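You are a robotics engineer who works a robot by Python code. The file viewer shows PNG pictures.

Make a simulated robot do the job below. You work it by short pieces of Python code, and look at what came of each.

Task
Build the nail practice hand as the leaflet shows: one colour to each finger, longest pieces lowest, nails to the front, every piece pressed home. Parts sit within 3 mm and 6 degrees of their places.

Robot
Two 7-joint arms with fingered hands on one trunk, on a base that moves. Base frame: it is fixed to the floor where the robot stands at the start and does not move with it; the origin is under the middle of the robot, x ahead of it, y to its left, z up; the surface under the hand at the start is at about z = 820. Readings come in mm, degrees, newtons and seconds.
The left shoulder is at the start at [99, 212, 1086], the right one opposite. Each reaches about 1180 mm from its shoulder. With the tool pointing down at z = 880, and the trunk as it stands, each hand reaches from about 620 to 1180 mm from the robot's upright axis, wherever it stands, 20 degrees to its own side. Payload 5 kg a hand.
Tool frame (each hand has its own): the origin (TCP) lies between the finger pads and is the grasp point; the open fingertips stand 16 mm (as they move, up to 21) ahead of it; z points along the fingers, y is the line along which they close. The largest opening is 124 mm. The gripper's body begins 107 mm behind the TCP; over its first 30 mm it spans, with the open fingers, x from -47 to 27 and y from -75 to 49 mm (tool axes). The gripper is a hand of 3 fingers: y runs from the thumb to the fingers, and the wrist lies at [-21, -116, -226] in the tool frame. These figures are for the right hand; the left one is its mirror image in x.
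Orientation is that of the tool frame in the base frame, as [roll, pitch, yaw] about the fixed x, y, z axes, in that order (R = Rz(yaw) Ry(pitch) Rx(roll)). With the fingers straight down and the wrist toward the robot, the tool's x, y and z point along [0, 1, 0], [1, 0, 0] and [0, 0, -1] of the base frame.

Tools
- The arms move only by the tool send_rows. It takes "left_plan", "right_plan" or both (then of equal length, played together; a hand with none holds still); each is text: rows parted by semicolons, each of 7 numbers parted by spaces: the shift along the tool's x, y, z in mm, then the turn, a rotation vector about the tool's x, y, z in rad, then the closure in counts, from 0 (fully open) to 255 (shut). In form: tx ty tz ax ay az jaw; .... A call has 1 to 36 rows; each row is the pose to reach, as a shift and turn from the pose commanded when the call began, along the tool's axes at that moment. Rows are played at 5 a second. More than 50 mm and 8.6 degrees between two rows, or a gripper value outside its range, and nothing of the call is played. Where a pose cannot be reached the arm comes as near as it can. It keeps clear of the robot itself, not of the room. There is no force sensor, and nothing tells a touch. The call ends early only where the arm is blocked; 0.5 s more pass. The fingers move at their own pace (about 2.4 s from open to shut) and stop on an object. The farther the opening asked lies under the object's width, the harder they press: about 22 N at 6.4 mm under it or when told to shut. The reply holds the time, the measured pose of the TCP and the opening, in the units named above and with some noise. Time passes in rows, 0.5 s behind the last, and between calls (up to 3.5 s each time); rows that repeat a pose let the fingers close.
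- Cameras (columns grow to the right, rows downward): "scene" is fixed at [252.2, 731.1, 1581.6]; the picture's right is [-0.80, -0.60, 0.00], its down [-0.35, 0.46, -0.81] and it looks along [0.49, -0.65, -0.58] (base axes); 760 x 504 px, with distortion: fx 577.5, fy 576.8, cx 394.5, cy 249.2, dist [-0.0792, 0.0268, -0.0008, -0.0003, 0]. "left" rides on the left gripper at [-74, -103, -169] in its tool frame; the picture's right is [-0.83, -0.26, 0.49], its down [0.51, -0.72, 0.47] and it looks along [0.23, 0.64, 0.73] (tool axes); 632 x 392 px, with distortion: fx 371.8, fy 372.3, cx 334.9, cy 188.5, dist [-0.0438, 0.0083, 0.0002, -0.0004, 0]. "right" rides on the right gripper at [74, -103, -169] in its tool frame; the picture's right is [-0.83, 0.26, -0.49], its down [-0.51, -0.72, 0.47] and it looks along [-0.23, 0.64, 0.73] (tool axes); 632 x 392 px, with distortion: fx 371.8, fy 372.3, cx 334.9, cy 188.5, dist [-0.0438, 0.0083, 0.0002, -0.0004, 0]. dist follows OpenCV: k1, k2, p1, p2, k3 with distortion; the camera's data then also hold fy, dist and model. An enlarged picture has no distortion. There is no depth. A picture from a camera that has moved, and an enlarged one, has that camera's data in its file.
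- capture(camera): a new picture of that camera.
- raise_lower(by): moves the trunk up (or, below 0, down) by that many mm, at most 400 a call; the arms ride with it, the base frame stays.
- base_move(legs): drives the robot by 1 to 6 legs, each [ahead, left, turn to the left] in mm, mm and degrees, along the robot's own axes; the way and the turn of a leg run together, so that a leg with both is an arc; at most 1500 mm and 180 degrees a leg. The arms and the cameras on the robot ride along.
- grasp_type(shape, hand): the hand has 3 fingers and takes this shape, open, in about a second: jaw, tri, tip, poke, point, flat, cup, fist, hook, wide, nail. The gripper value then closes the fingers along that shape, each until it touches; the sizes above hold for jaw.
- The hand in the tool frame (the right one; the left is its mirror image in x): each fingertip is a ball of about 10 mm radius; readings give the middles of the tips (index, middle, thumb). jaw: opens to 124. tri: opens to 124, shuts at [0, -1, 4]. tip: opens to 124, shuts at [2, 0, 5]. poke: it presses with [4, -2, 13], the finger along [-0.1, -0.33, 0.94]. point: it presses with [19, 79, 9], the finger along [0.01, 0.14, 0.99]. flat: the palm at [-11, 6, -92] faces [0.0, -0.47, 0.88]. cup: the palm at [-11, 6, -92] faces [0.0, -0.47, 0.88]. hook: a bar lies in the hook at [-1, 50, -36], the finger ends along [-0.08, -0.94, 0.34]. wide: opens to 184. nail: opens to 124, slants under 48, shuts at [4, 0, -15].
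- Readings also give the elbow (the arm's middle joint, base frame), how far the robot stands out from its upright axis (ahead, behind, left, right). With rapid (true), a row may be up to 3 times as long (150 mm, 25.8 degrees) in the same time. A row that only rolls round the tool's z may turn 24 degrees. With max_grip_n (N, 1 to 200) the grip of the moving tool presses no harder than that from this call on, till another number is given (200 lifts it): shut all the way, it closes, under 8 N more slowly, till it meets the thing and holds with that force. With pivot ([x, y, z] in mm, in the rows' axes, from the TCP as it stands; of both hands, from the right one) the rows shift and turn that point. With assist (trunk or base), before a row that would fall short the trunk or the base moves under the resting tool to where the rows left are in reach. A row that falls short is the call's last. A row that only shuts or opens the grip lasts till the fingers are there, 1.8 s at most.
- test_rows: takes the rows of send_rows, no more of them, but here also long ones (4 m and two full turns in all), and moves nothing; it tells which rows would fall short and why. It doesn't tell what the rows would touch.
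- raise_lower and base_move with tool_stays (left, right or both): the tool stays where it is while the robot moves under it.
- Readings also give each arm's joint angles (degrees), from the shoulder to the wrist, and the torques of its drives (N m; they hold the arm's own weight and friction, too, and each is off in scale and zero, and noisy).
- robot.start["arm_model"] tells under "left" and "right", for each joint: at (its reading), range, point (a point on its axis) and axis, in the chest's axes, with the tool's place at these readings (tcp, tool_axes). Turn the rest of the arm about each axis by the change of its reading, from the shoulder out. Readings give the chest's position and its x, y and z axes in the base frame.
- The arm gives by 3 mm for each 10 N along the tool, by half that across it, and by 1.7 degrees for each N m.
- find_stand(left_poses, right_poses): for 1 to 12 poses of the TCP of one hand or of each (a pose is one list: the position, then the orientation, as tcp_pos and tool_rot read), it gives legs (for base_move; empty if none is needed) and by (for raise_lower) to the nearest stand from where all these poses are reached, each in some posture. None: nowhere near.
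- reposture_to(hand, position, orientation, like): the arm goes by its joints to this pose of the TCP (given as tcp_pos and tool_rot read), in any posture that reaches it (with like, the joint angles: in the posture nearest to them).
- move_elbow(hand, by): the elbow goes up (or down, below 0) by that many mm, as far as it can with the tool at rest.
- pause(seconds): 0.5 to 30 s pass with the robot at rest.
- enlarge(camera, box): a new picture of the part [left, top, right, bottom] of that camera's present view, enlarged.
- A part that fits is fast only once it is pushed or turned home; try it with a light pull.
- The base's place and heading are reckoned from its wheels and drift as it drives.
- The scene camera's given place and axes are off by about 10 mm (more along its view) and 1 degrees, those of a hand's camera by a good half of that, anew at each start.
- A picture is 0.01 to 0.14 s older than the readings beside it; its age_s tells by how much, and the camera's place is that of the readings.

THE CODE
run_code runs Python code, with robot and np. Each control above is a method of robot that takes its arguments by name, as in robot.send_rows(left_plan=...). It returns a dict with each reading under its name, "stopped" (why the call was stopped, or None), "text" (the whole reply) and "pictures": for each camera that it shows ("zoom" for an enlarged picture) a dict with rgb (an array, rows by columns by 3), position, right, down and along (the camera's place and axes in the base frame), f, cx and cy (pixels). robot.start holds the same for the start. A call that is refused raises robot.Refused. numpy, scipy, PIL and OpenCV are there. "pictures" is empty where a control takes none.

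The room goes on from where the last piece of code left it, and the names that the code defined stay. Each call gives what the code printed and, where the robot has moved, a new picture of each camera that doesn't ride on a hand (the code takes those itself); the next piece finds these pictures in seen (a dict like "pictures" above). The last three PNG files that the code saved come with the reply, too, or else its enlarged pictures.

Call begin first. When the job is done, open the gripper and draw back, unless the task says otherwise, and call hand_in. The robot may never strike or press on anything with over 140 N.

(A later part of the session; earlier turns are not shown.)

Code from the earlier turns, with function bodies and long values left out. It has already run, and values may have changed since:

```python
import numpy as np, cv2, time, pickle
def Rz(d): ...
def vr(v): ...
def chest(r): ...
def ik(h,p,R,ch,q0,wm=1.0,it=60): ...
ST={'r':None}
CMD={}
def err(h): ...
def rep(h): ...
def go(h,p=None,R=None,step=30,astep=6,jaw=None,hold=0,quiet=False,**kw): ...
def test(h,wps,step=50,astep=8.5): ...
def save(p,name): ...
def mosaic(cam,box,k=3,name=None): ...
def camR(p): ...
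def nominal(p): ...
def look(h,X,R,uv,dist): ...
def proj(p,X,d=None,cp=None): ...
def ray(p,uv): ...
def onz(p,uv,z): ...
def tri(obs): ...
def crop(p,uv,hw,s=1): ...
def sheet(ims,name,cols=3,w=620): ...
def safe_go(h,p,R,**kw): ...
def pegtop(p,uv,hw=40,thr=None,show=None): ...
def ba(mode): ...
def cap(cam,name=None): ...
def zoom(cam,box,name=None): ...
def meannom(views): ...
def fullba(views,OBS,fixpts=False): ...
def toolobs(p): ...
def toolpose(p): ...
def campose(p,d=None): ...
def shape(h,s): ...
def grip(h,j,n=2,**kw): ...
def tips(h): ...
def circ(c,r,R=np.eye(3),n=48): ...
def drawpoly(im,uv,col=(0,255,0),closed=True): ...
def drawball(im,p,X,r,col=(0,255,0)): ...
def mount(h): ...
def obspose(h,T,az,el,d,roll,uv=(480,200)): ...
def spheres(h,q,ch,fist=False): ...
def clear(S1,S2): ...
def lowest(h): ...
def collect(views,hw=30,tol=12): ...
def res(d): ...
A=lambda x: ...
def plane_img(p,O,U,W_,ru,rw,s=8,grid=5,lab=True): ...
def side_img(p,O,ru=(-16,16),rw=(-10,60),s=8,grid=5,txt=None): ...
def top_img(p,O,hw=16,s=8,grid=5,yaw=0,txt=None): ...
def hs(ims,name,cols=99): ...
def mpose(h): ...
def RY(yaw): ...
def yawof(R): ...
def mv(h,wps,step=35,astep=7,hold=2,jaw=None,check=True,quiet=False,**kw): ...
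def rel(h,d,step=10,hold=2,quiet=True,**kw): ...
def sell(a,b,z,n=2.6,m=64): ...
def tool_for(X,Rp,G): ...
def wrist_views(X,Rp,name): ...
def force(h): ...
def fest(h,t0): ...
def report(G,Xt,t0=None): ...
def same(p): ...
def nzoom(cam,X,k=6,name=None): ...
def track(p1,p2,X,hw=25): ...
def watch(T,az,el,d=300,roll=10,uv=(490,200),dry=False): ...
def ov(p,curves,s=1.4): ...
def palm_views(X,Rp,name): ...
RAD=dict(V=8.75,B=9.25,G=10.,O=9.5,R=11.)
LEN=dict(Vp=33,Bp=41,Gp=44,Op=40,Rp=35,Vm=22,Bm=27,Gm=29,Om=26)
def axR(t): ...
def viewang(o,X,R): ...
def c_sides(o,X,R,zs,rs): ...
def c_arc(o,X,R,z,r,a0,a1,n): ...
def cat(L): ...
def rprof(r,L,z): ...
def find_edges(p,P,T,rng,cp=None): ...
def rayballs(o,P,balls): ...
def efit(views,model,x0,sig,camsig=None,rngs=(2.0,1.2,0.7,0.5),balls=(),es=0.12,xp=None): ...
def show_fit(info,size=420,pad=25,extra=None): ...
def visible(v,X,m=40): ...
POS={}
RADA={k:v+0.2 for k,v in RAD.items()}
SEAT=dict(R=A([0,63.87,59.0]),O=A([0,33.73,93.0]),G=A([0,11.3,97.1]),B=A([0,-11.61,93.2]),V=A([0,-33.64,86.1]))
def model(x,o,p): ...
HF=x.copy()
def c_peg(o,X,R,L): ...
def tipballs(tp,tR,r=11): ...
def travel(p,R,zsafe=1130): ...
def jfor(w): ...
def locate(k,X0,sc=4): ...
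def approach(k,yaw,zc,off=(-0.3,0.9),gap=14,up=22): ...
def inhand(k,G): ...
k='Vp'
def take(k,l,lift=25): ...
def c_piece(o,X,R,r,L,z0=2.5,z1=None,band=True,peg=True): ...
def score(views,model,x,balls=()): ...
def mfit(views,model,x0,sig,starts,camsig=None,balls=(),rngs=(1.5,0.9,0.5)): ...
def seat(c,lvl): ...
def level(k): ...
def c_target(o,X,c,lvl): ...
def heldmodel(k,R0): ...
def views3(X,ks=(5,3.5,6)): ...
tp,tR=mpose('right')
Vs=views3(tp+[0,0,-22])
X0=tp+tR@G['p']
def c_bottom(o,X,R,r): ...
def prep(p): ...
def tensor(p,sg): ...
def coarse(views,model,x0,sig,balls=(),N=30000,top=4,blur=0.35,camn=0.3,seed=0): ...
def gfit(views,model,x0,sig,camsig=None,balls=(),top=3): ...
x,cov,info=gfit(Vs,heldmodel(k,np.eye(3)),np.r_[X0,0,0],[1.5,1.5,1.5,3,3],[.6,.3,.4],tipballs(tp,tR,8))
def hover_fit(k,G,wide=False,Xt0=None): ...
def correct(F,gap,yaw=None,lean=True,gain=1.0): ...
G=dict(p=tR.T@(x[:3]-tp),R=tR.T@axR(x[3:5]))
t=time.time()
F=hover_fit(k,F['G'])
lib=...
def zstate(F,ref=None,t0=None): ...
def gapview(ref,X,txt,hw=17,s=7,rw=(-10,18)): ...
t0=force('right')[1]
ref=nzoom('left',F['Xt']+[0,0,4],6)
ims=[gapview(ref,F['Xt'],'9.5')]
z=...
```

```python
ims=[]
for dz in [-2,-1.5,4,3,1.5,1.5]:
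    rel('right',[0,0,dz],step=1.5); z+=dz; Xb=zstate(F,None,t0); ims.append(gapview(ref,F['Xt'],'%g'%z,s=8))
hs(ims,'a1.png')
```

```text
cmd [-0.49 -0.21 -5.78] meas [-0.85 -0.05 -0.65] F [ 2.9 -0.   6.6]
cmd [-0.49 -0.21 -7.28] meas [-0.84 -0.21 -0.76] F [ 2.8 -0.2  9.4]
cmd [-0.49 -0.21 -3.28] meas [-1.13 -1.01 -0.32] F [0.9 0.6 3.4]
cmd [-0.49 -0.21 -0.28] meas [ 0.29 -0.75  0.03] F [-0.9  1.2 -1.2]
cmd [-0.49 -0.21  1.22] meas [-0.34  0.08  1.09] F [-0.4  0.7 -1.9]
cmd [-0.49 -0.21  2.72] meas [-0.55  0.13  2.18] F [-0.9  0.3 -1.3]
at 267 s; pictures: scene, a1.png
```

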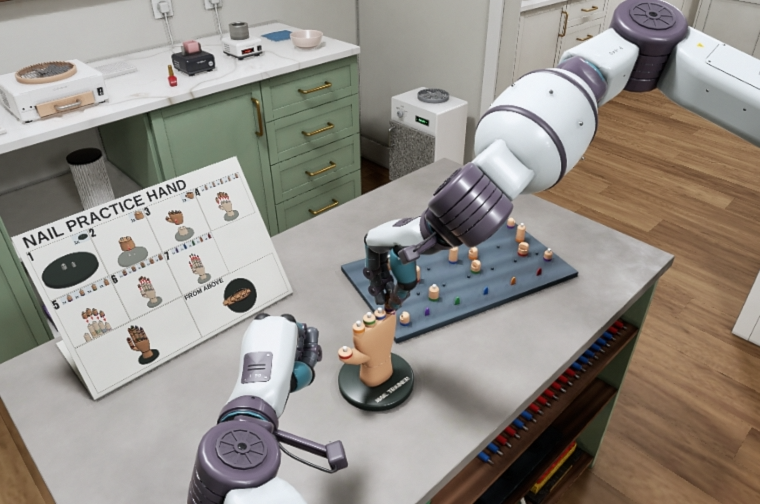

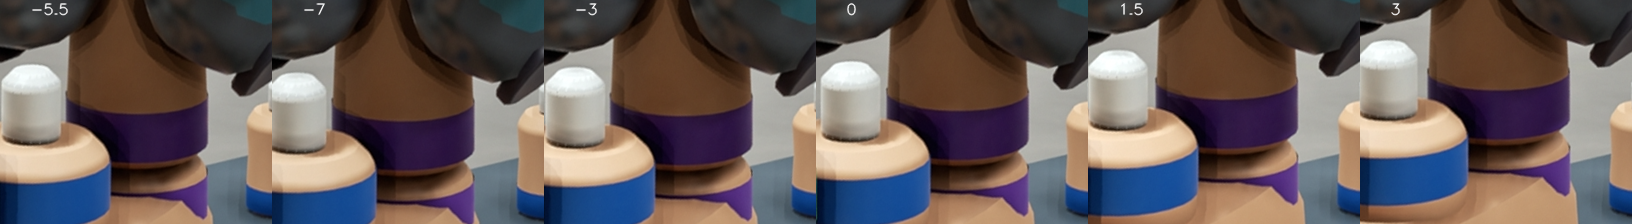

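```python
lib = r'''
DONE=[]
def toplevel(c): return sum((c+s) in DONE for s in 'pm')
def fit_hand(show=None,hidden=()):
    global HF
    Xc=HF[:3]+Rz(HF[3])@[0,15,85+15*min(2,len(DONE)/4.5)]
    Vs=[nzoom('left',Xc,2.6),nzoom('scene',Xc,6)]
    cs=[c for c in SEAT if c+'t' not in DONE]
    loc={c:Rz(-HF[3])@(seat(c,toplevel(c))-HF[:3]) for c in SEAT}
    def model(x,o,p):
        I=np.eye(3); C=[c_peg(o,x[:3]+Rz(x[3])@loc[c],I,0) for c in cs]
        for c in 'ROG':
            X=x[:3]+Rz(x[3])@SEAT[c]; C+=[c_arc(o,X,I,-3.1,RADA[c],-50,50,12),c_arc(o,X,I,-8.9,RADA[c],-50,50,12)]
        return cat(C)
    x,cov,info=gfit(Vs,model,HF,[1.2,1.2,0.1,1.2],[.7,.3],top=1)
    print('hand',x,'moved',x-HF,'inl',[int(f['inl'].sum()) for f in info]); HF=np.r_[x[:2],HF[2],x[3]]
    return show_fit(info,500)
def release(k,up=40):
    w=grip('right',jfor(2*RAD[k[0]]+12),4)
    rel('right',[0,0,up*0.6],step=6,hold=0); rel('right',[0,0,up],step=20,hold=0)
    DONE.append(k)
'''
open('lib18.py','w').write(lib); exec(lib)
rel('right',[0,0,-4],step=1.2); zstate(F,None,t0)
release(k)
k='Bp'; zc=LEN[k]-9
l,ims=approach(k,-25,zc)
sheet(fit_hand()+ims,'a1.png',4,450)
```

```text
cmd [-0.49 -0.21 -1.28] meas [-1.31 -0.51  0.13] F [-0.5  0.9 -0.2]
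seen [ 0.2  -0.15  0.  ] arm err [-0.39  0.27  0.77] inl 99
in tool [-1.45  2.22 36.35] want (-0.3, 0.9) 36.2 inl 111
hand [666.04 183.37 880.11  -9.52] moved [ 0.48 -0.47 -0.09 -1.08] inl [96, 152]
at 280 s; pictures: scene, a1.png
```

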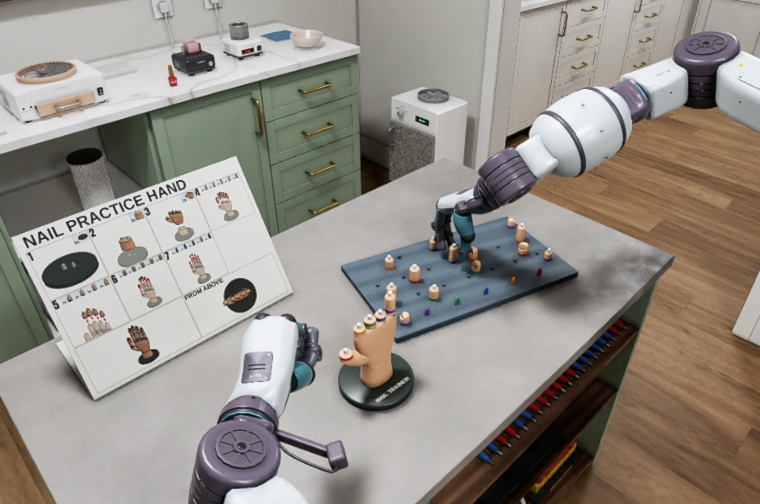

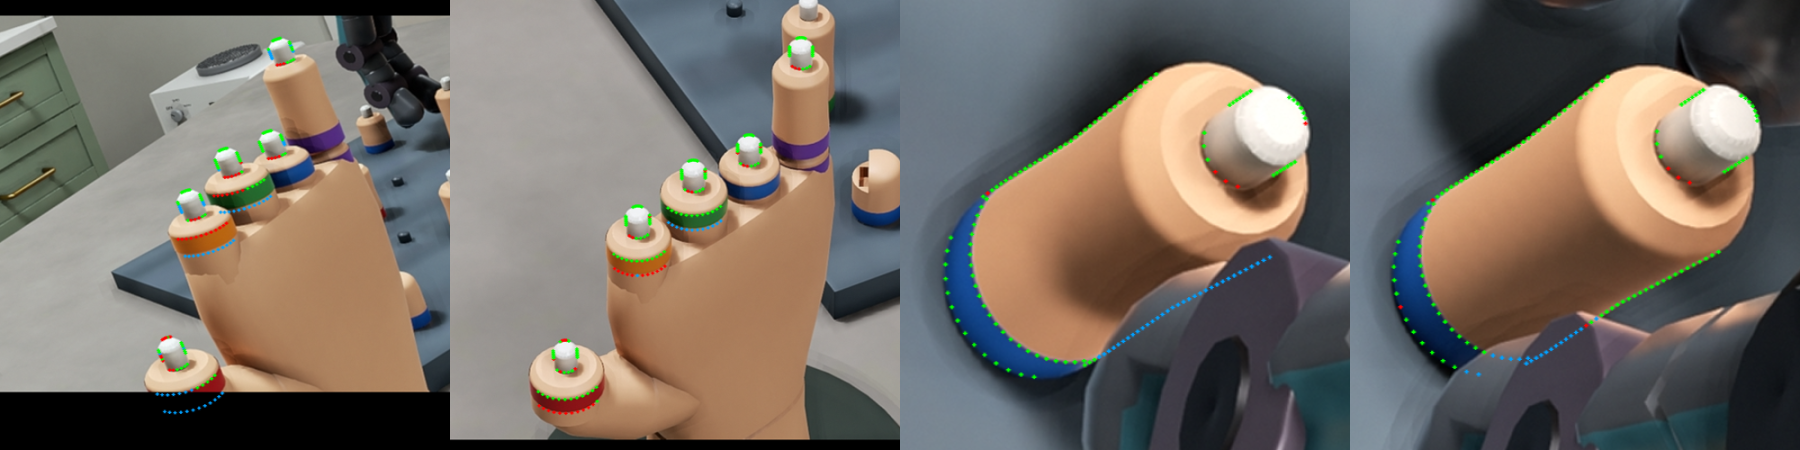

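```python
lib = r'''
def centre(k,l,zc,off=(-0.3,0.9),n=3,tol=0.8):
    for i in range(n):
        d=l-[off[0],off[1],zc+4.2]
        if np.linalg.norm(d[:2])<tol and abs(d[2])<1.5: break
        rel('right',CMD['right'][1]@(d*[0.85,0.85,0.6]),step=2,hold=3)
        x,tp,tR,info=locate(k,POS[k]); l=tR.T@(x-tp); print('in tool',l)
    return l
def take(k,l,N=15,lift=25,yawpart=None):
    w=grip('right',255,4,max_grip_n=N); print('width',w,tips('right').tolist())
    tp,tR=mpose('right'); G=dict(p=A([-0.5,0.5,l[2]-1]),R=tR.T@Rz(yawof(tR) if yawpart is None else yawpart))
    rel('right',[0,0,10],step=4,hold=0); rel('right',[0,0,lift],step=12)
    print('width',ST['r']['right_grip_width'])
    return G
def bring(k,G,dyaw,up=22,zsafe=1090):
    Xt=seat(k[0],level(k)); Rt=RY(HF[3]+dyaw)
    travel(Xt+[0,0,up]-Rt@G['p'],Rt,zsafe)
def align(k,G,yaw=None):
    F=hover_fit(k,G,wide=True); ims=show_fit(F['info'],450)
    if np.linalg.norm(F['Rh'][:2,2])>np.radians(12): print('LEAN too big'); sheet(ims,'a1.png',3,450); return F
    correct(F,12.5,yaw); F=hover_fit(k,F['G'])
    sheet(ims+show_fit(F['info'],450),'a1.png',3,450)
    return F
def insert(k,F,press=-7,pull=2.5,yaw=None):
    correct(F,9.5,yaw); t0=force('right')[1]; zstate(F,None,t0)
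    ref=nzoom('left',F['Xt']+[0,0,4],6); gv=lambda t:gapview(ref,F['Xt'],t,s=7); ims=[gv('9.5')]; z=9.5
    for dz in [-3.5,-3,-3]:
        rel('right',[0,0,dz],step=1.5); z+=dz; Xb=zstate(F,None,t0); ims.append(gv('%g'%z))
        if Xb[2]>z+2.3 and z>0.1 or Xb[2]>z+3:
            print('BLOCKED'); hs(ims,'a2.png'); return False
    rel('right',[0,0,press-z],step=1.2,hold=4); Xb=zstate(F,None,t0); ims.append(gv('press'))
    rel('right',[0,0,-press],step=1.5); Xb=zstate(F,None,t0)
    if pull:
        rel('right',[0,0,pull],step=1); Xb=zstate(F,None,t0); ims.append(gv('pull'))
        rel('right',[0,0,-pull-1.3],step=1); zstate(F,None,t0); ims.append(gv('down'))
    hs(ims,'a2.png'); return True
'''
open('lib19.py','w').write(lib); exec(lib)
exec(open('lib18.py').read().replace('DONE=[]','').replace('-3.1','-2.8').replace('-8.9','-8.2'))
exec(open('lib14.py').read().split('def c_target')[1].split('def heldmodel')[0].join(['def c_target','']).replace('-3.1','-2.8').replace('-8.9','-8.2'))
l=centre(k,l,zc)
G=take(k,l); bring(k,G,0); F=align(k,G)
```

```text
in tool [ 0.77 -0.09 35.31]
in tool [ 0.47  0.73 36.27]
width 5.6 [[13.0, 10.4, 4.9], [-12.4, 11.6, 5.3], [-0.1, -17.5, 3.5]]
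width 5.4
rel [ 0.19  0.51 22.22] +- [0.1  0.11 0.11] lean [0.54 0.22] yaw -9.4 target off [-0.07  0.03 -0.49] G [-0.91  0.7  36.42] inl [124, 118, 120]
rel [-0.53 -0.16 13.47] +- [0.1  0.12 0.12] lean [0.05 0.16] yaw -9.5 target off [-0.31  0.03 -0.38] G [-0.58  0.12 35.29] inl [117, 104, 124]
at 294 s; pictures: scene, a1.png
```

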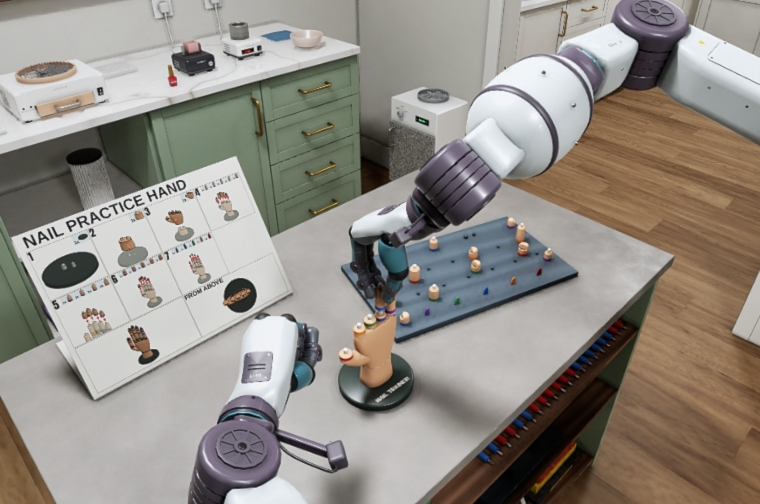

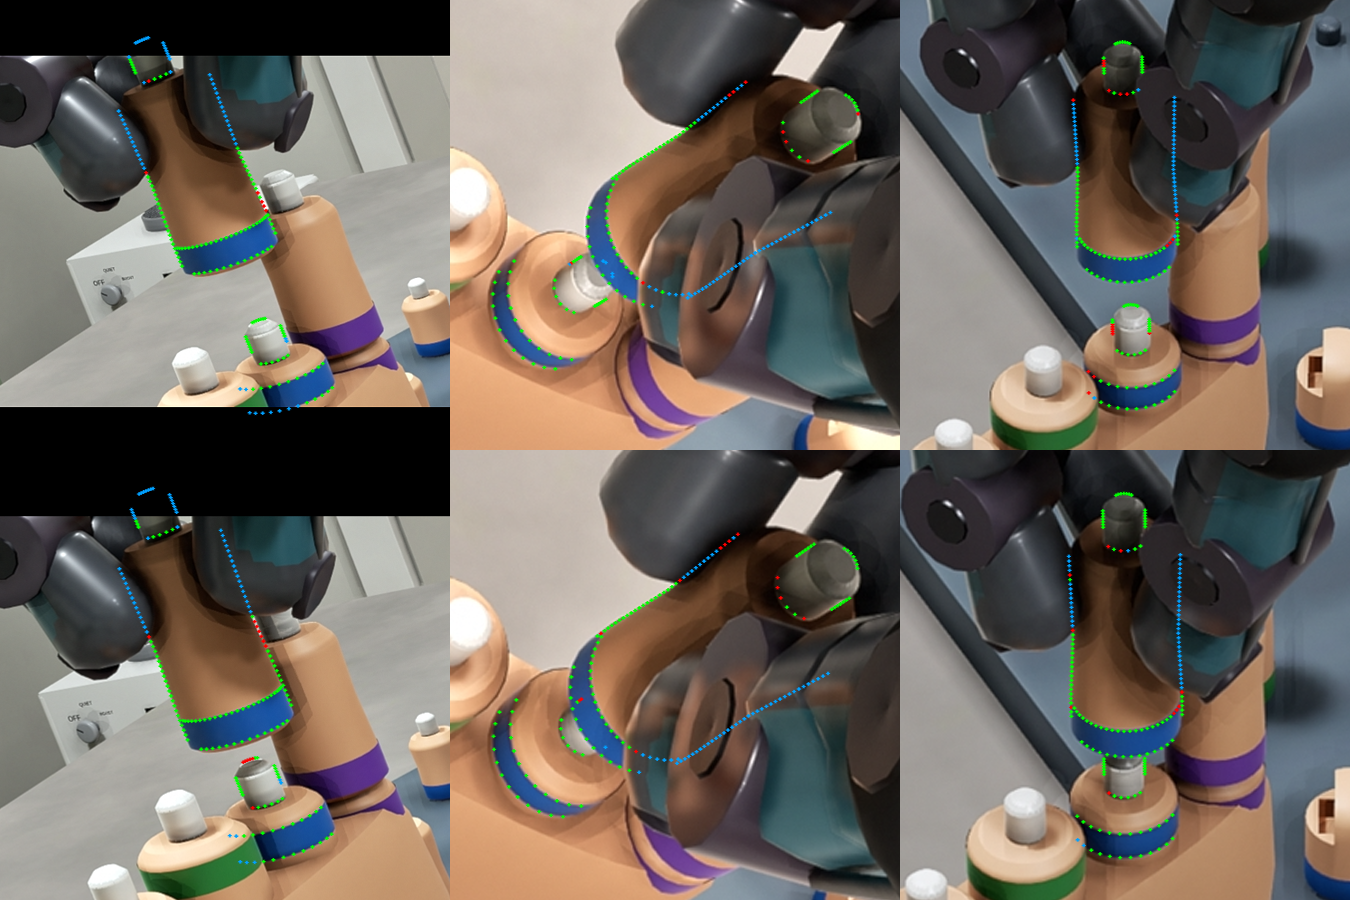

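```python
lib = r'''
def solid_pts(skip):
    P=[]
    for c in SEAT:
        if c==skip: continue
        lv=toplevel(c); X=seat(c,lv); r=RAD[c]
        if c+'t' in DONE: prof=[(z,r) for z in range(-30,int(TL[c]-6),2)]+[(TL[c]-4,r*.85),(TL[c]-2,r*.65),(TL[c],r*.2)]
        else: prof=[(z,r) for z in range(-31,-2,2)]+[(-1.5,r-1.5),(0,r-3),(2,3.5),(4,3.5),(6,3.5),(8,2)]
        for z,rr in prof: P.append(circ(X+[0,0,z],rr,n=24))
    return np.vstack(P)
def clearance(k,gz,dyaws=(-30,-20,-10,0,10,20,30),T=None):
    T=A([[12.6,11,4.8],[-12.3,11.5,4.8],[0.3,-16,3.5]]) if T is None else T
    P=solid_pts(k[0]); X=seat(k[0],level(k)); out={}
    for d in dyaws:
        R=RY(HF[3]+d); tp=X+[0,0,gz]; m=99
        for t in T:
            for dz,rr in [(0,9.5),(10,10),(22,12)]:
                c=tp+R@(t+[0,np.sign(t[1])*dz*0.5,-dz]); m=min(m,np.linalg.norm(P-c,axis=1).min()-rr)
        out[d]=round(float(m),1)
    return out
'''
open('lib20.py','w').write(lib); exec(lib)
print(clearance(k,35.5))
correct(F,13,yaw=HF[3]+15); F=hover_fit(k,F['G'])
ok=insert(k,F)
```

```text
{-30: -6.1, -20: -3.6, -10: -1.2, 0: 0.9, 10: 2.9, 20: 5.2, 30: 5.3}
rel [ 0.99 -0.71 13.14] +- [0.09 0.11 0.1 ] lean [-0.08 -0.07] yaw 5.3 target off [-0.31 -0.05 -0.47] G [-0.7   0.31 35.74] inl [120, 110, 128]
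cmd [-0.55  0.28  8.16] meas [-0.9   1.18  9.1 ] F [-0. -0. -0.]
cmd [-0.55  0.28  4.66] meas [-1.04  0.75  5.68] F [-0.7 -0.5  1.6]
cmd [-0.55  0.28  1.66] meas [-0.2   0.64  1.77] F [1.2 0.1 0. ]
cmd [-0.55  0.28 -1.34] meas [-0.66  0.51 -0.9 ] F [2.1 0.4 1.4]
cmd [-0.55  0.28 -8.34] meas [-0.81  0.32 -0.94] F [4.3 0.9 8.5]
cmd [-0.55  0.28 -1.34] meas [-0.27 -0.58 -0.72] F [0.4 1.  0.8]
cmd [-0.55  0.28  1.16] meas [-0.   -0.3   1.45] F [ 0.5  0.1 -1.7]
cmd [-0.55  0.28 -2.64] meas [-0.24  0.85 -0.7 ] F [ 0.6 -0.3  3.1]
at 307 s; pictures: scene, a2.png
```

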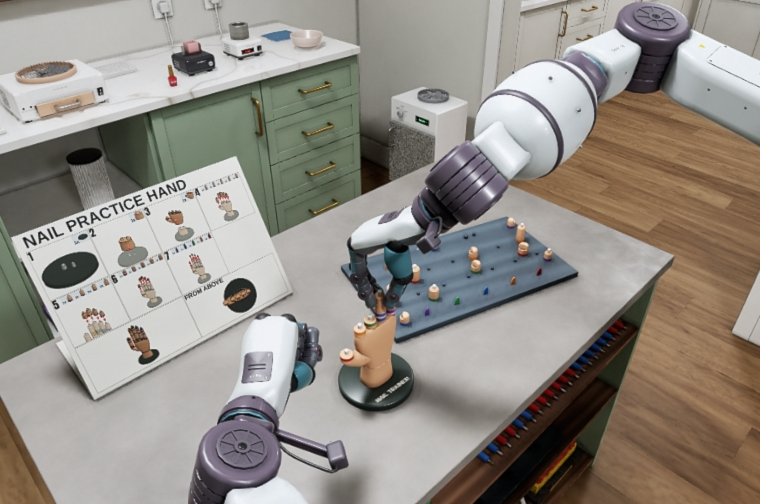

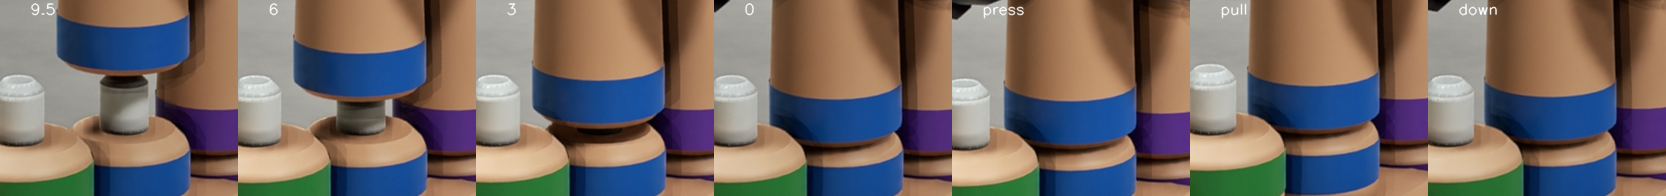

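```python
lib = r'''
def hand_pts():
    P=[solid_pts(None)]
    for z,a,b in [(-60,62,62),(-45,62,62),(-20,28,20),(0,28,20),(25,38,18),(50,44,16),(80,44,13)]:
        t=np.linspace(0,6.28,24); P.append(HF[:3]+np.c_[b*np.cos(t),a*np.sin(t),z+0*t]@Rz(HF[3]).T)
    return np.vstack(P)
def pickclear(X,gz,yaws):
    ch=chest(ST['r']); P=hand_pts(); out={}
    for y in yaws:
        m=999
        for up in (0,50,100):
            q,e,mg=ik('right',A(X)+[0,0,gz+up],RY(y),ch,[125,30,-105,100,-120,80,-80-y],it=40)
            m=min(m,min(np.linalg.norm(P-c,axis=1).min()-r for c,r in spheres('right',q,ch)))
        out[y]=(round(m),round(mg),round(e))
    return out
def fetch(k,yaw,dyaw,zc=None,N=15):
    global l,G,F
    zc=LEN[k]-9 if zc is None else zc
    l,ims=approach(k,yaw,zc)
    fit_hand()
    l=centre(k,l,zc)
    if np.linalg.norm(l[:2]-[-0.3,0.9])>2: raise RuntimeError('not centred')
    G=take(k,l,N); bring(k,G,dyaw,zsafe=seat('G',toplevel('G'))[2]+105); F=align(k,G)
'''
open('lib21.py','w').write(lib); exec(lib)
release(k)
k='Gp'
print(pickclear(POS[k],39,[-25,0,20,35])); print(clearance(k,39))
```

```text
{-25: (31, 33, 0), 0: (47, 42, 0), 20: (83, 45, 0), 35: (110, 24, 0)}
{-30: -7.9, -20: -8.3, -10: -5.9, 0: -3.1, 10: -0.1, 20: 2.8, 30: 2.0}
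at 311 s; pictures: scene
```

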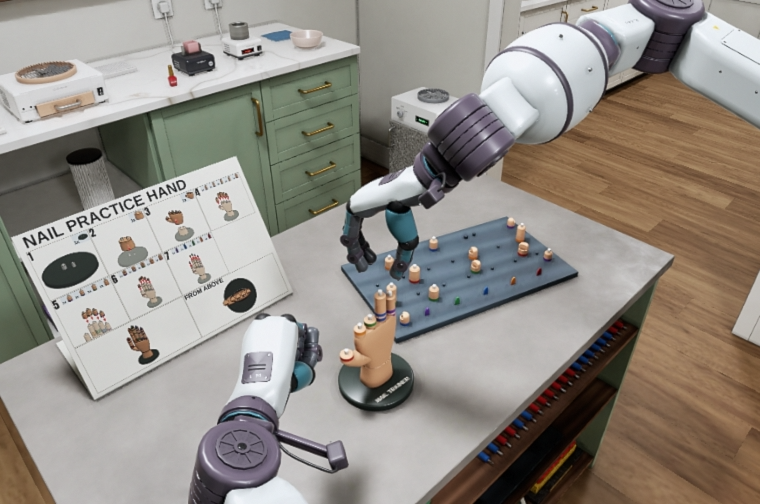

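```python
fetch('Gp',20,22)
```

```text
seen [-0.38 -0.21 -0.  ] arm err [-1.    1.17  2.66] inl 103
in tool [ 0.44 -0.18 37.5 ] want (-0.3, 0.9) 39.2 inl 116
hand [665.62 183.86 880.15  -7.86] moved [-0.42  0.49 -0.05  1.66] inl [135, 185]
in tool [ 0.9   0.66 38.68]
in tool [-0.49  0.13 40.02]
width 9.5 [[12.9, 10.9, 5.5], [-12.3, 13.0, 4.6], [0.6, -15.9, 3.0]]
width 9.4
rel [ 1.75  0.54 24.09] +- [0.09 0.1  0.1 ] lean [2.04 0.06] yaw 14.2 target off [ 0.14 -0.59 -0.95] G [-1.2   0.35 38.84] inl [116, 128, 127]
rel [-1.67  0.09 11.61] +- [0.1  0.12 0.11] lean [0.02 0.64] yaw 14.3 target off [ 0.37 -0.63 -0.99] G [-1.62  0.15 38.87] inl [124, 115, 125]
at 332 s; pictures: scene, a1.png
```

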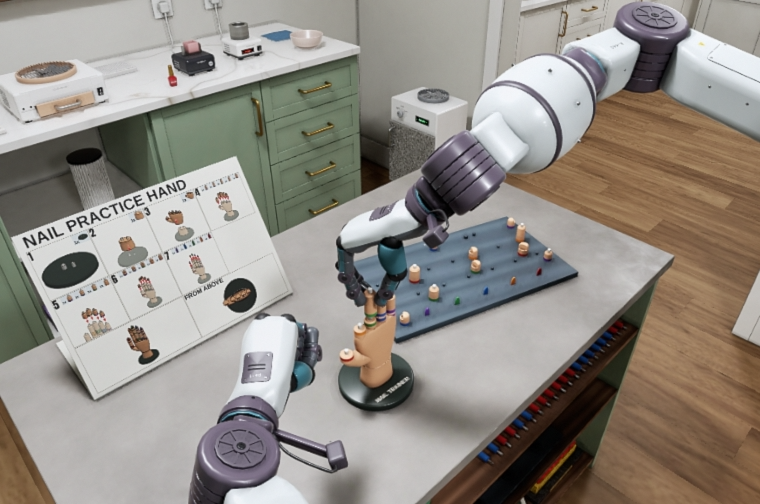

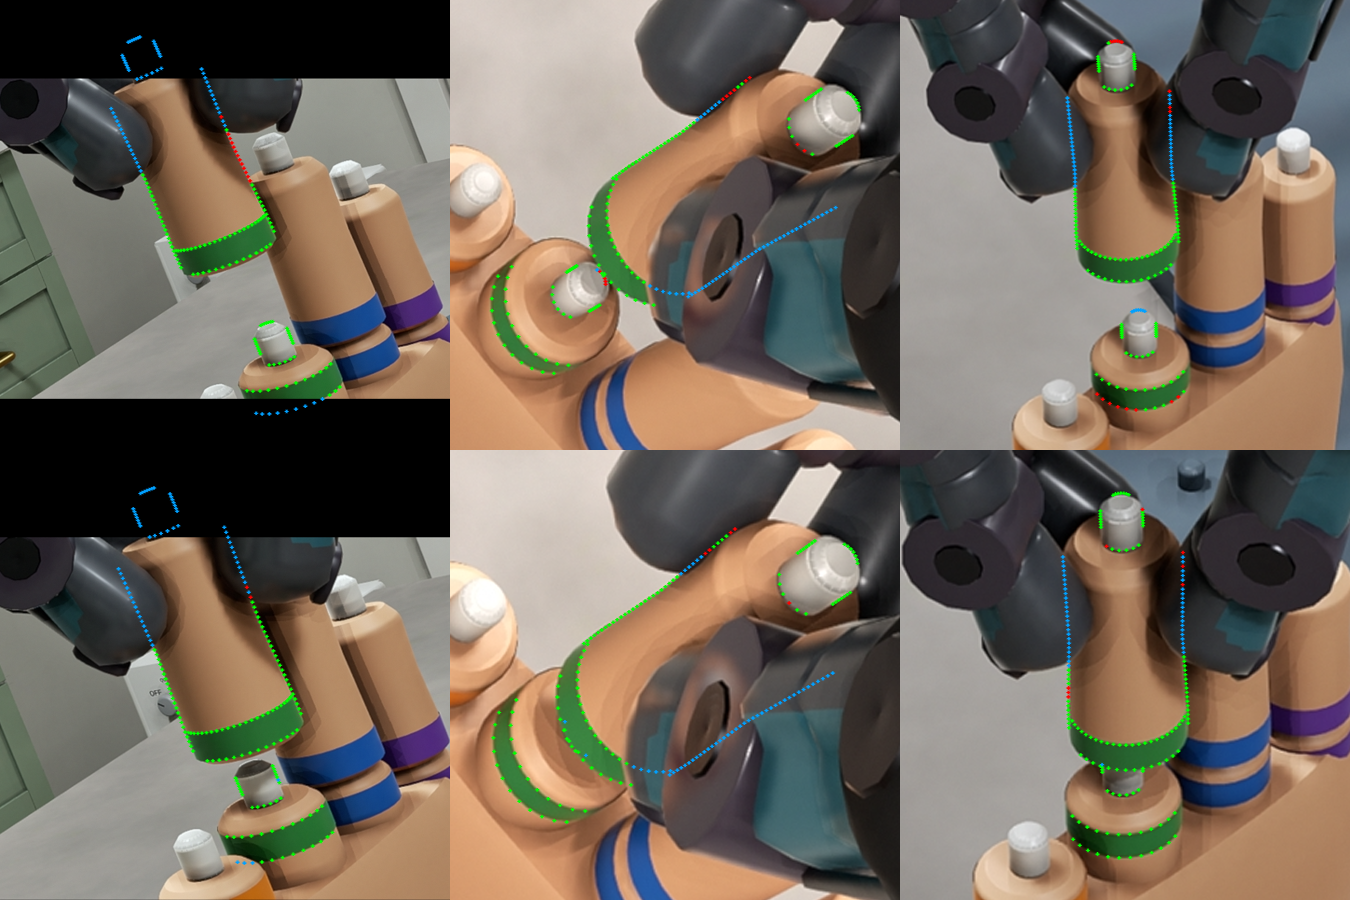

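```python
lib = r'''
def refine(k,F,gap=10.5,tol=0.8,n=5,yaw=None):
    for i in range(n):
        d=F['Xh']-F['Xt']
        if np.linalg.norm(d[:2])<tol and d[2]<gap+3.2 and np.linalg.norm(F['Rh'][:2,2])<0.025: break
        correct(F,max(gap,d[2]-1.0) if d[2]<gap+4 else gap+1.5,yaw,gain=0.75); F=hover_fit(k,F['G'])
    return F
def insert(k,F,press=-7,pull=2.5,yaw=None):
    d=F['Xh']-F['Xt']
    if np.linalg.norm(d[:2])>1.2: print('not aligned'); return False
    rel('right',[-0.5*d[0],-0.5*d[1],min(0,9.0-d[2])],step=1.5); t0=force('right')[1]; zstate(F,None,t0)
    ref=nzoom('left',F['Xt']+[0,0,4],6); gv=lambda t:gapview(ref,F['Xt'],t,s=7); ims=[gv('9')]; z=9.0
    for dz in [-3,-3,-3]:
        rel('right',[0,0,dz],step=1.5); z+=dz; Xb=zstate(F,None,t0); ims.append(gv('%g'%z))
        if Xb[2]>z+2.5 and z>0.1 or Xb[2]>z+3:
            print('BLOCKED'); hs(ims,'a2.png'); return False
    rel('right',[0,0,press-z],step=1.2,hold=4); Xb=zstate(F,None,t0); ims.append(gv('press'))
    rel('right',[0,0,-press],step=1.5); Xb=zstate(F,None,t0)
    if pull:
        rel('right',[0,0,pull],step=1); Xb=zstate(F,None,t0); ims.append(gv('pull'))
        rel('right',[0,0,-pull-1.0],step=1); zstate(F,None,t0); ims.append(gv('down'))
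    hs(ims,'a2.png'); return True
'''
open('lib22.py','w').write(lib); exec(lib)
k='Gp'; F=refine(k,F); ok=insert(k,F)
```

```text
rel [-0.66 -0.82 10.91] +- [0.1  0.11 0.1 ] lean [ 0.02 -0.22] yaw 14.3 target off [ 0.02 -0.61 -0.93] G [-1.81  0.48 39.46] inl [128, 116, 135]
rel [-0.33  0.05 10.53] +- [0.1  0.12 0.11] lean [0.21 0.02] yaw 14.2 target off [ 0.17  0.06 -0.57] G [-1.78  0.42 39.47] inl [126, 117, 111]
cmd [ 0.25 -1.33  7.58] meas [-0.48 -0.34  8.23] F [-0. -0. -0.]
cmd [ 0.25 -1.33  4.58] meas [ 0.23 -0.    4.74] F [-1.  -0.4  0.9]
cmd [ 0.25 -1.33  1.58] meas [ 0.52 -0.6   2.98] F [-1.5  0.3  1.6]
cmd [ 0.25 -1.33 -1.42] meas [ 0.14 -0.93 -0.37] F [-1.6 -0.7  1.6]
cmd [ 0.25 -1.33 -8.42] meas [-0.29 -0.61 -1.96] F [2.1 2.2 9.1]
cmd [ 0.25 -1.33 -1.42] meas [ 0.94 -1.66 -1.29] F [-0.8  0.   2.1]
cmd [ 0.25 -1.33  1.08] meas [ 2.17 -1.53  0.76] F [-0.4  0.3 -2.1]
cmd [ 0.25 -1.33 -2.42] meas [-0.07  0.04 -1.68] F [-0.6  0.9  2.8]
at 343 s; pictures: scene, a2.png
```

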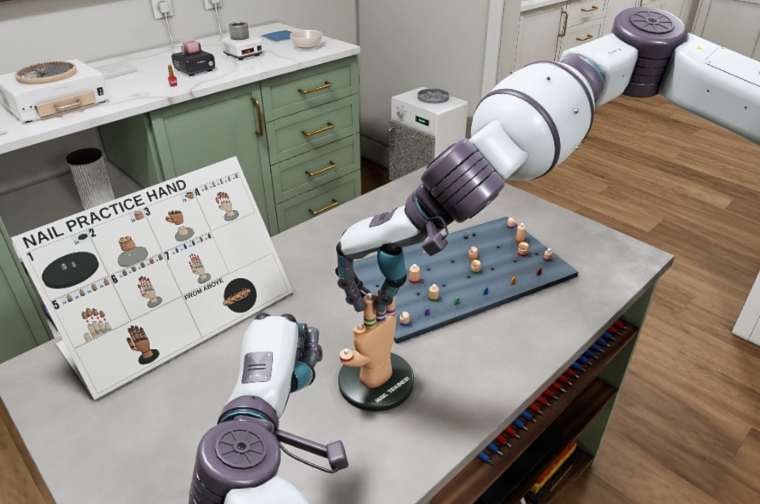

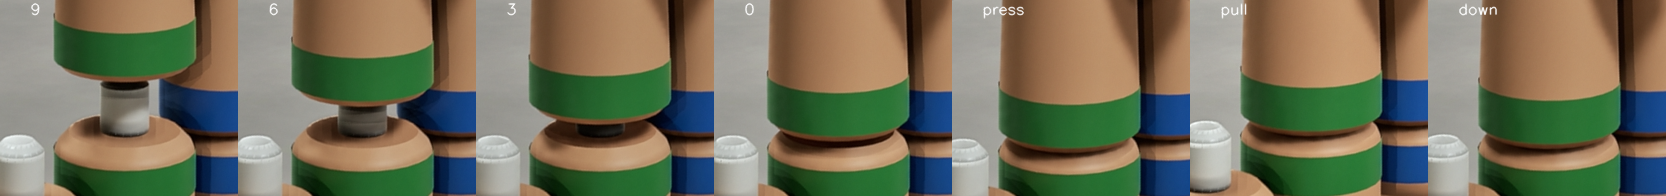

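```python
release(k)
print('Rp',pickclear(POS['Rp'],30,[-25,0,20]),clearance('Rp',30))
print('Op',pickclear(POS['Op'],35,[-25,0,20]),clearance('Op',35))
watch(seat('R',0)+[0,0,25],120,15,320,20,dry=True)
```

```text
Rp {-25: (96, 35, 0), 0: (125, 40, 0), 20: (164, 38, 0)} {-30: -4.6, -20: -2.9, -10: -0.4, 0: 2.3, 10: 5.2, 20: 8.1, 30: 7.5}
Op {-25: (365, 29, 0), 0: (410, 30, 0), 20: (430, 15, 0)} {-30: -8.6, -20: -8.0, -10: -6.8, 0: -4.0, 10: -1.1, 20: 1.8, 30: 0.9}
[692.92 402.69 987.38] [134.1    9.25  37.95] [ 54.  63. -23.  86. 143. -48. -69.] 0 21 [153, 175, 149, 177, 183, 194, 205, 170, 177, 148, 145, 142, 138, 205, 262]
at 347 s; pictures: scene
```

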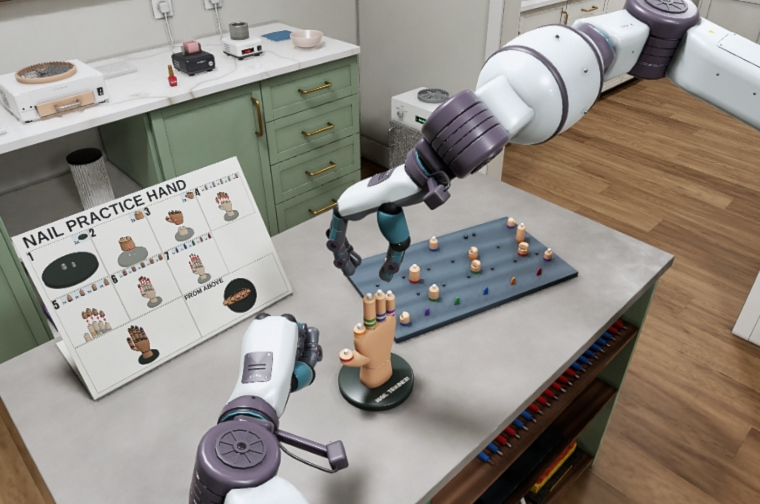

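```python
watch(seat('R',0)+[0,-15,35],115,14,330,20)
k='Rp'; fetch(k,0,20)
tp,tR=mpose('right'); p=nzoom('left',tp+[0,0,45],1.8)
save(plane_img(p,tp,-tR[:,1],[0,0,1],(-80,80),(-60,130),5,10),'a2.png')
```

```text
seen [-0.81 -0.38  0.  ] arm err [-0.78  1.95 -0.11] inl 88
in tool [-0.27 -0.19 30.61] want (-0.3, 0.9) 30.2 inl 102
hand [665.86 184.37 880.14  -7.91] moved [ 0.24  0.51 -0.06 -0.04] inl [95, 171]
in tool [ 0.61  0.43 28.95]
in tool [-0.46  1.42 30.76]
width 11.5 [[13.0, 12.7, 5.5], [-12.8, 12.8, 4.1], [-0.1, -17.8, 3.0]]
width 10.2
rel [ 1.63  2.33 21.87] +- [0.1  0.09 0.11] lean [ 1.27 -0.88] yaw 12.0 target off [-0.06 -0.21 -0.63] G [-0.12  1.   30.89] inl [123, 123, 113]
rel [-0.66 -0.41 12.44] +- [0.1  0.11 0.11] lean [ 0.09 -0.19] yaw 12.0 target off [-0.03 -0.02 -0.59] G [-0.08  0.89 30.7 ] inl [121, 108, 109]
at 372 s; pictures: scene, a1.png, a2.png
```

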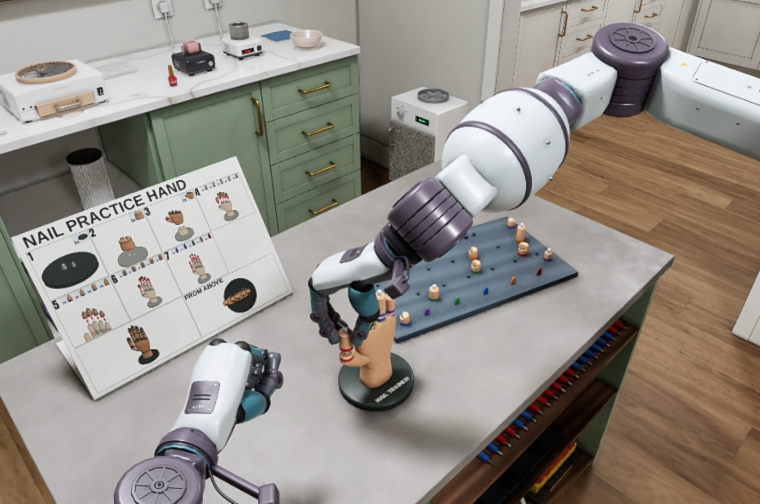

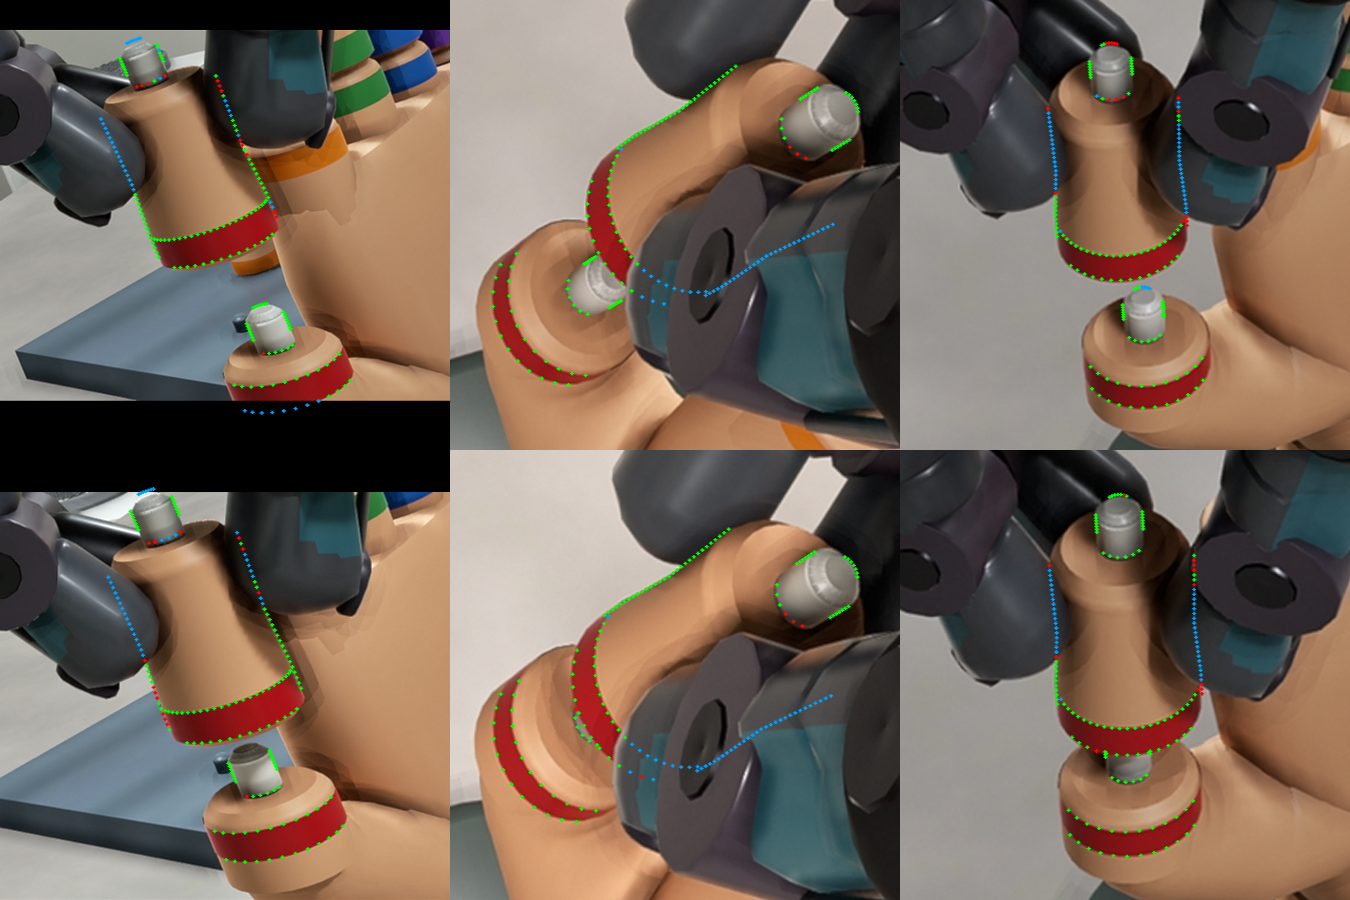

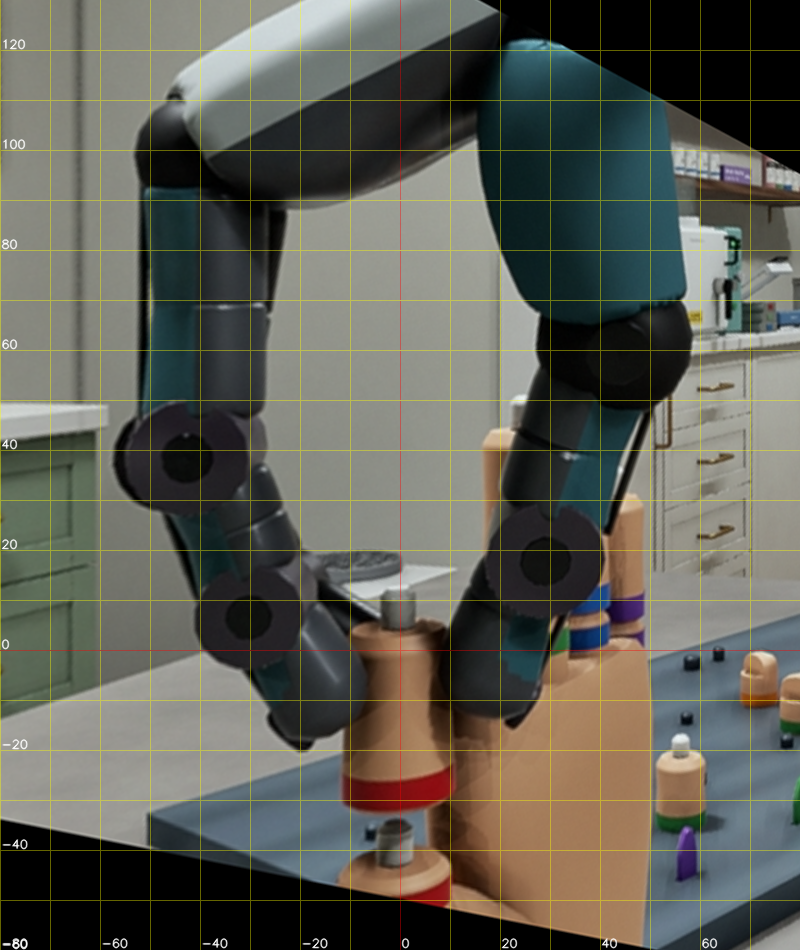

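```python
F=refine(k,F); ok=insert(k,F,press=-6.5,pull=2.2)
```

```text
cmd [-0.99 -1.61  8.84] meas [-0.83 -1.16 10.05] F [-0. -0. -0.]
cmd [-0.99 -1.61  5.84] meas [-1.38 -0.81  6.08] F [ 1.7  0.5 -1.7]
cmd [-0.99 -1.61  2.84] meas [ 0.04 -1.69  4.98] F [ 0.2  0.5 -0.5]
cmd [-0.99 -1.61 -0.16] meas [-2.65 -0.61  1.25] F [ 1.4  0.8 -1.2]
cmd [-0.99 -1.61 -6.66] meas [-1.34 -0.35 -1.53] F [2.5 2.2 4.8]
cmd [-0.99 -1.61 -0.16] meas [-1.23 -1.31 -0.51] F [-1.3 -0.5  0. ]
cmd [-0.99 -1.61  2.04] meas [-1.39 -2.84  0.75] F [ 0.4 -1.3 -5. ]
cmd [-0.99 -1.61 -1.16] meas [ 0.06 -1.67 -0.1 ] F [0.8 1.8 0.2]
at 382 s; pictures: scene, a2.png
```

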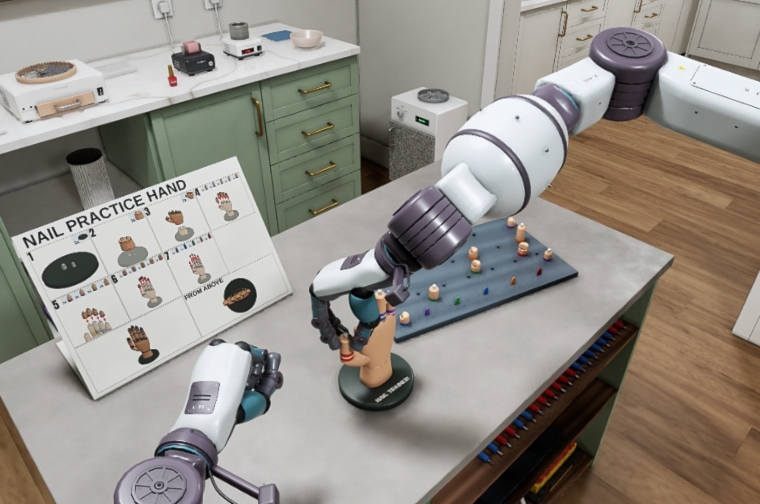

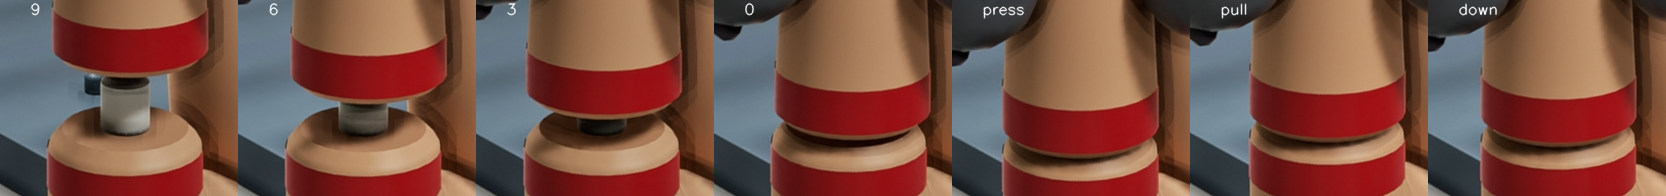

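```python
release(k); rel('right',[0,0,70],step=25,hold=0)
watch(seat('G',0)+[0,5,20],120,15,320,20)
k='Op'; fetch(k,-15,22)
```

```text
seen [ 0.15 -0.59  0.  ] arm err [-2.36  0.79  0.45] inl 97
in tool [ 0.69 -0.23 35.92] want (-0.3, 0.9) 35.2 inl 108
hand [666.15 183.81 880.11  -7.32] moved [ 0.29 -0.56 -0.09  0.59] inl [100, 151]
in tool [-0.75  1.69 36.5 ]
in tool [-0.24  0.93 34.49]
width 8.5 [[11.6, 11.8, 4.7], [-13.2, 12.7, 4.5], [0.1, -16.6, 3.1]]
width 8.5
rel [ 0.36  0.46 22.73] +- [0.09 0.09 0.1 ] lean [1.51 0.39] yaw 14.5 target off [ 0.04 -0.45 -0.96] G [-0.6   1.05 33.7 ] inl [121, 120, 130]
rel [-0.35  0.04 13.42] +- [0.1  0.11 0.11] lean [0.45 0.09] yaw 14.6 target off [ 0.31 -0.63 -1.11] G [-0.63  1.09 33.79] inl [115, 114, 127]
at 412 s; pictures: scene, a1.png
```

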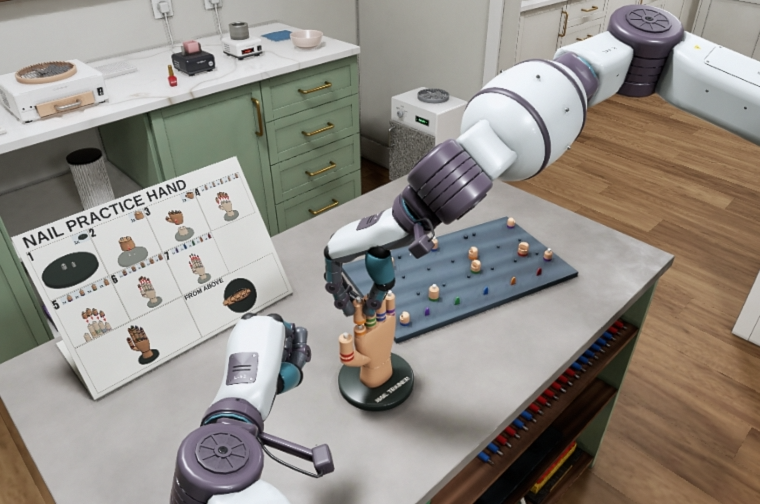

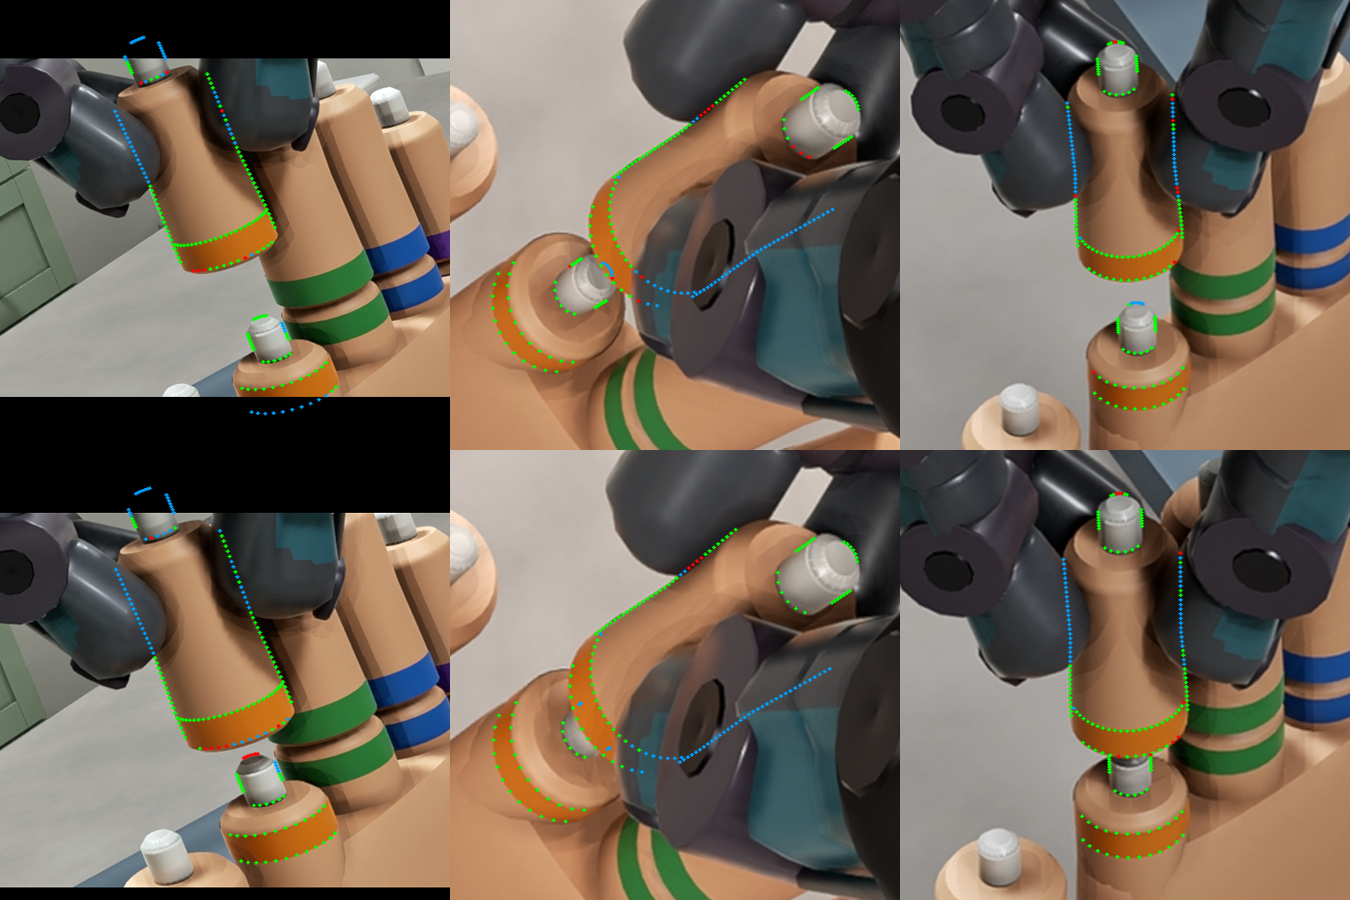

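```python
F=refine(k,F); ok=insert(k,F,pull=2.3)
print('Vm',clearance('Vm',17))
```

```text
cmd [0.11 0.18 8.16] meas [-0.95 -0.4   8.2 ] F [-0. -0. -0.]
cmd [0.11 0.18 5.16] meas [-0.75 -0.49  6.2 ] F [-0.7 -0.6  0.9]
cmd [0.11 0.18 2.16] meas [-1.3   0.58  3.01] F [-0.2 -0.   0.7]
cmd [ 0.11  0.18 -0.84] meas [-1.14  0.76  0.43] F [-0.   0.3  1.5]
cmd [ 0.11  0.18 -7.84] meas [-0.25  0.95 -0.95] F [1.8 1.  7.7]
cmd [ 0.11  0.18 -0.84] meas [-0.83  1.28 -0.49] F [ 0.2 -0.9  0.6]
cmd [0.11 0.18 1.46] meas [-1.05 -0.15  0.38] F [-1.8 -0.5 -1.2]
cmd [ 0.11  0.18 -1.84] meas [-0.93  1.89 -0.55] F [1.  0.6 2.1]
Vm {-30: 0.9, -20: 1.6, -10: -1.3, 0: -4.2, 10: -7.0, 20: -8.4, 30: -7.0}
at 422 s; pictures: scene, a2.png
```

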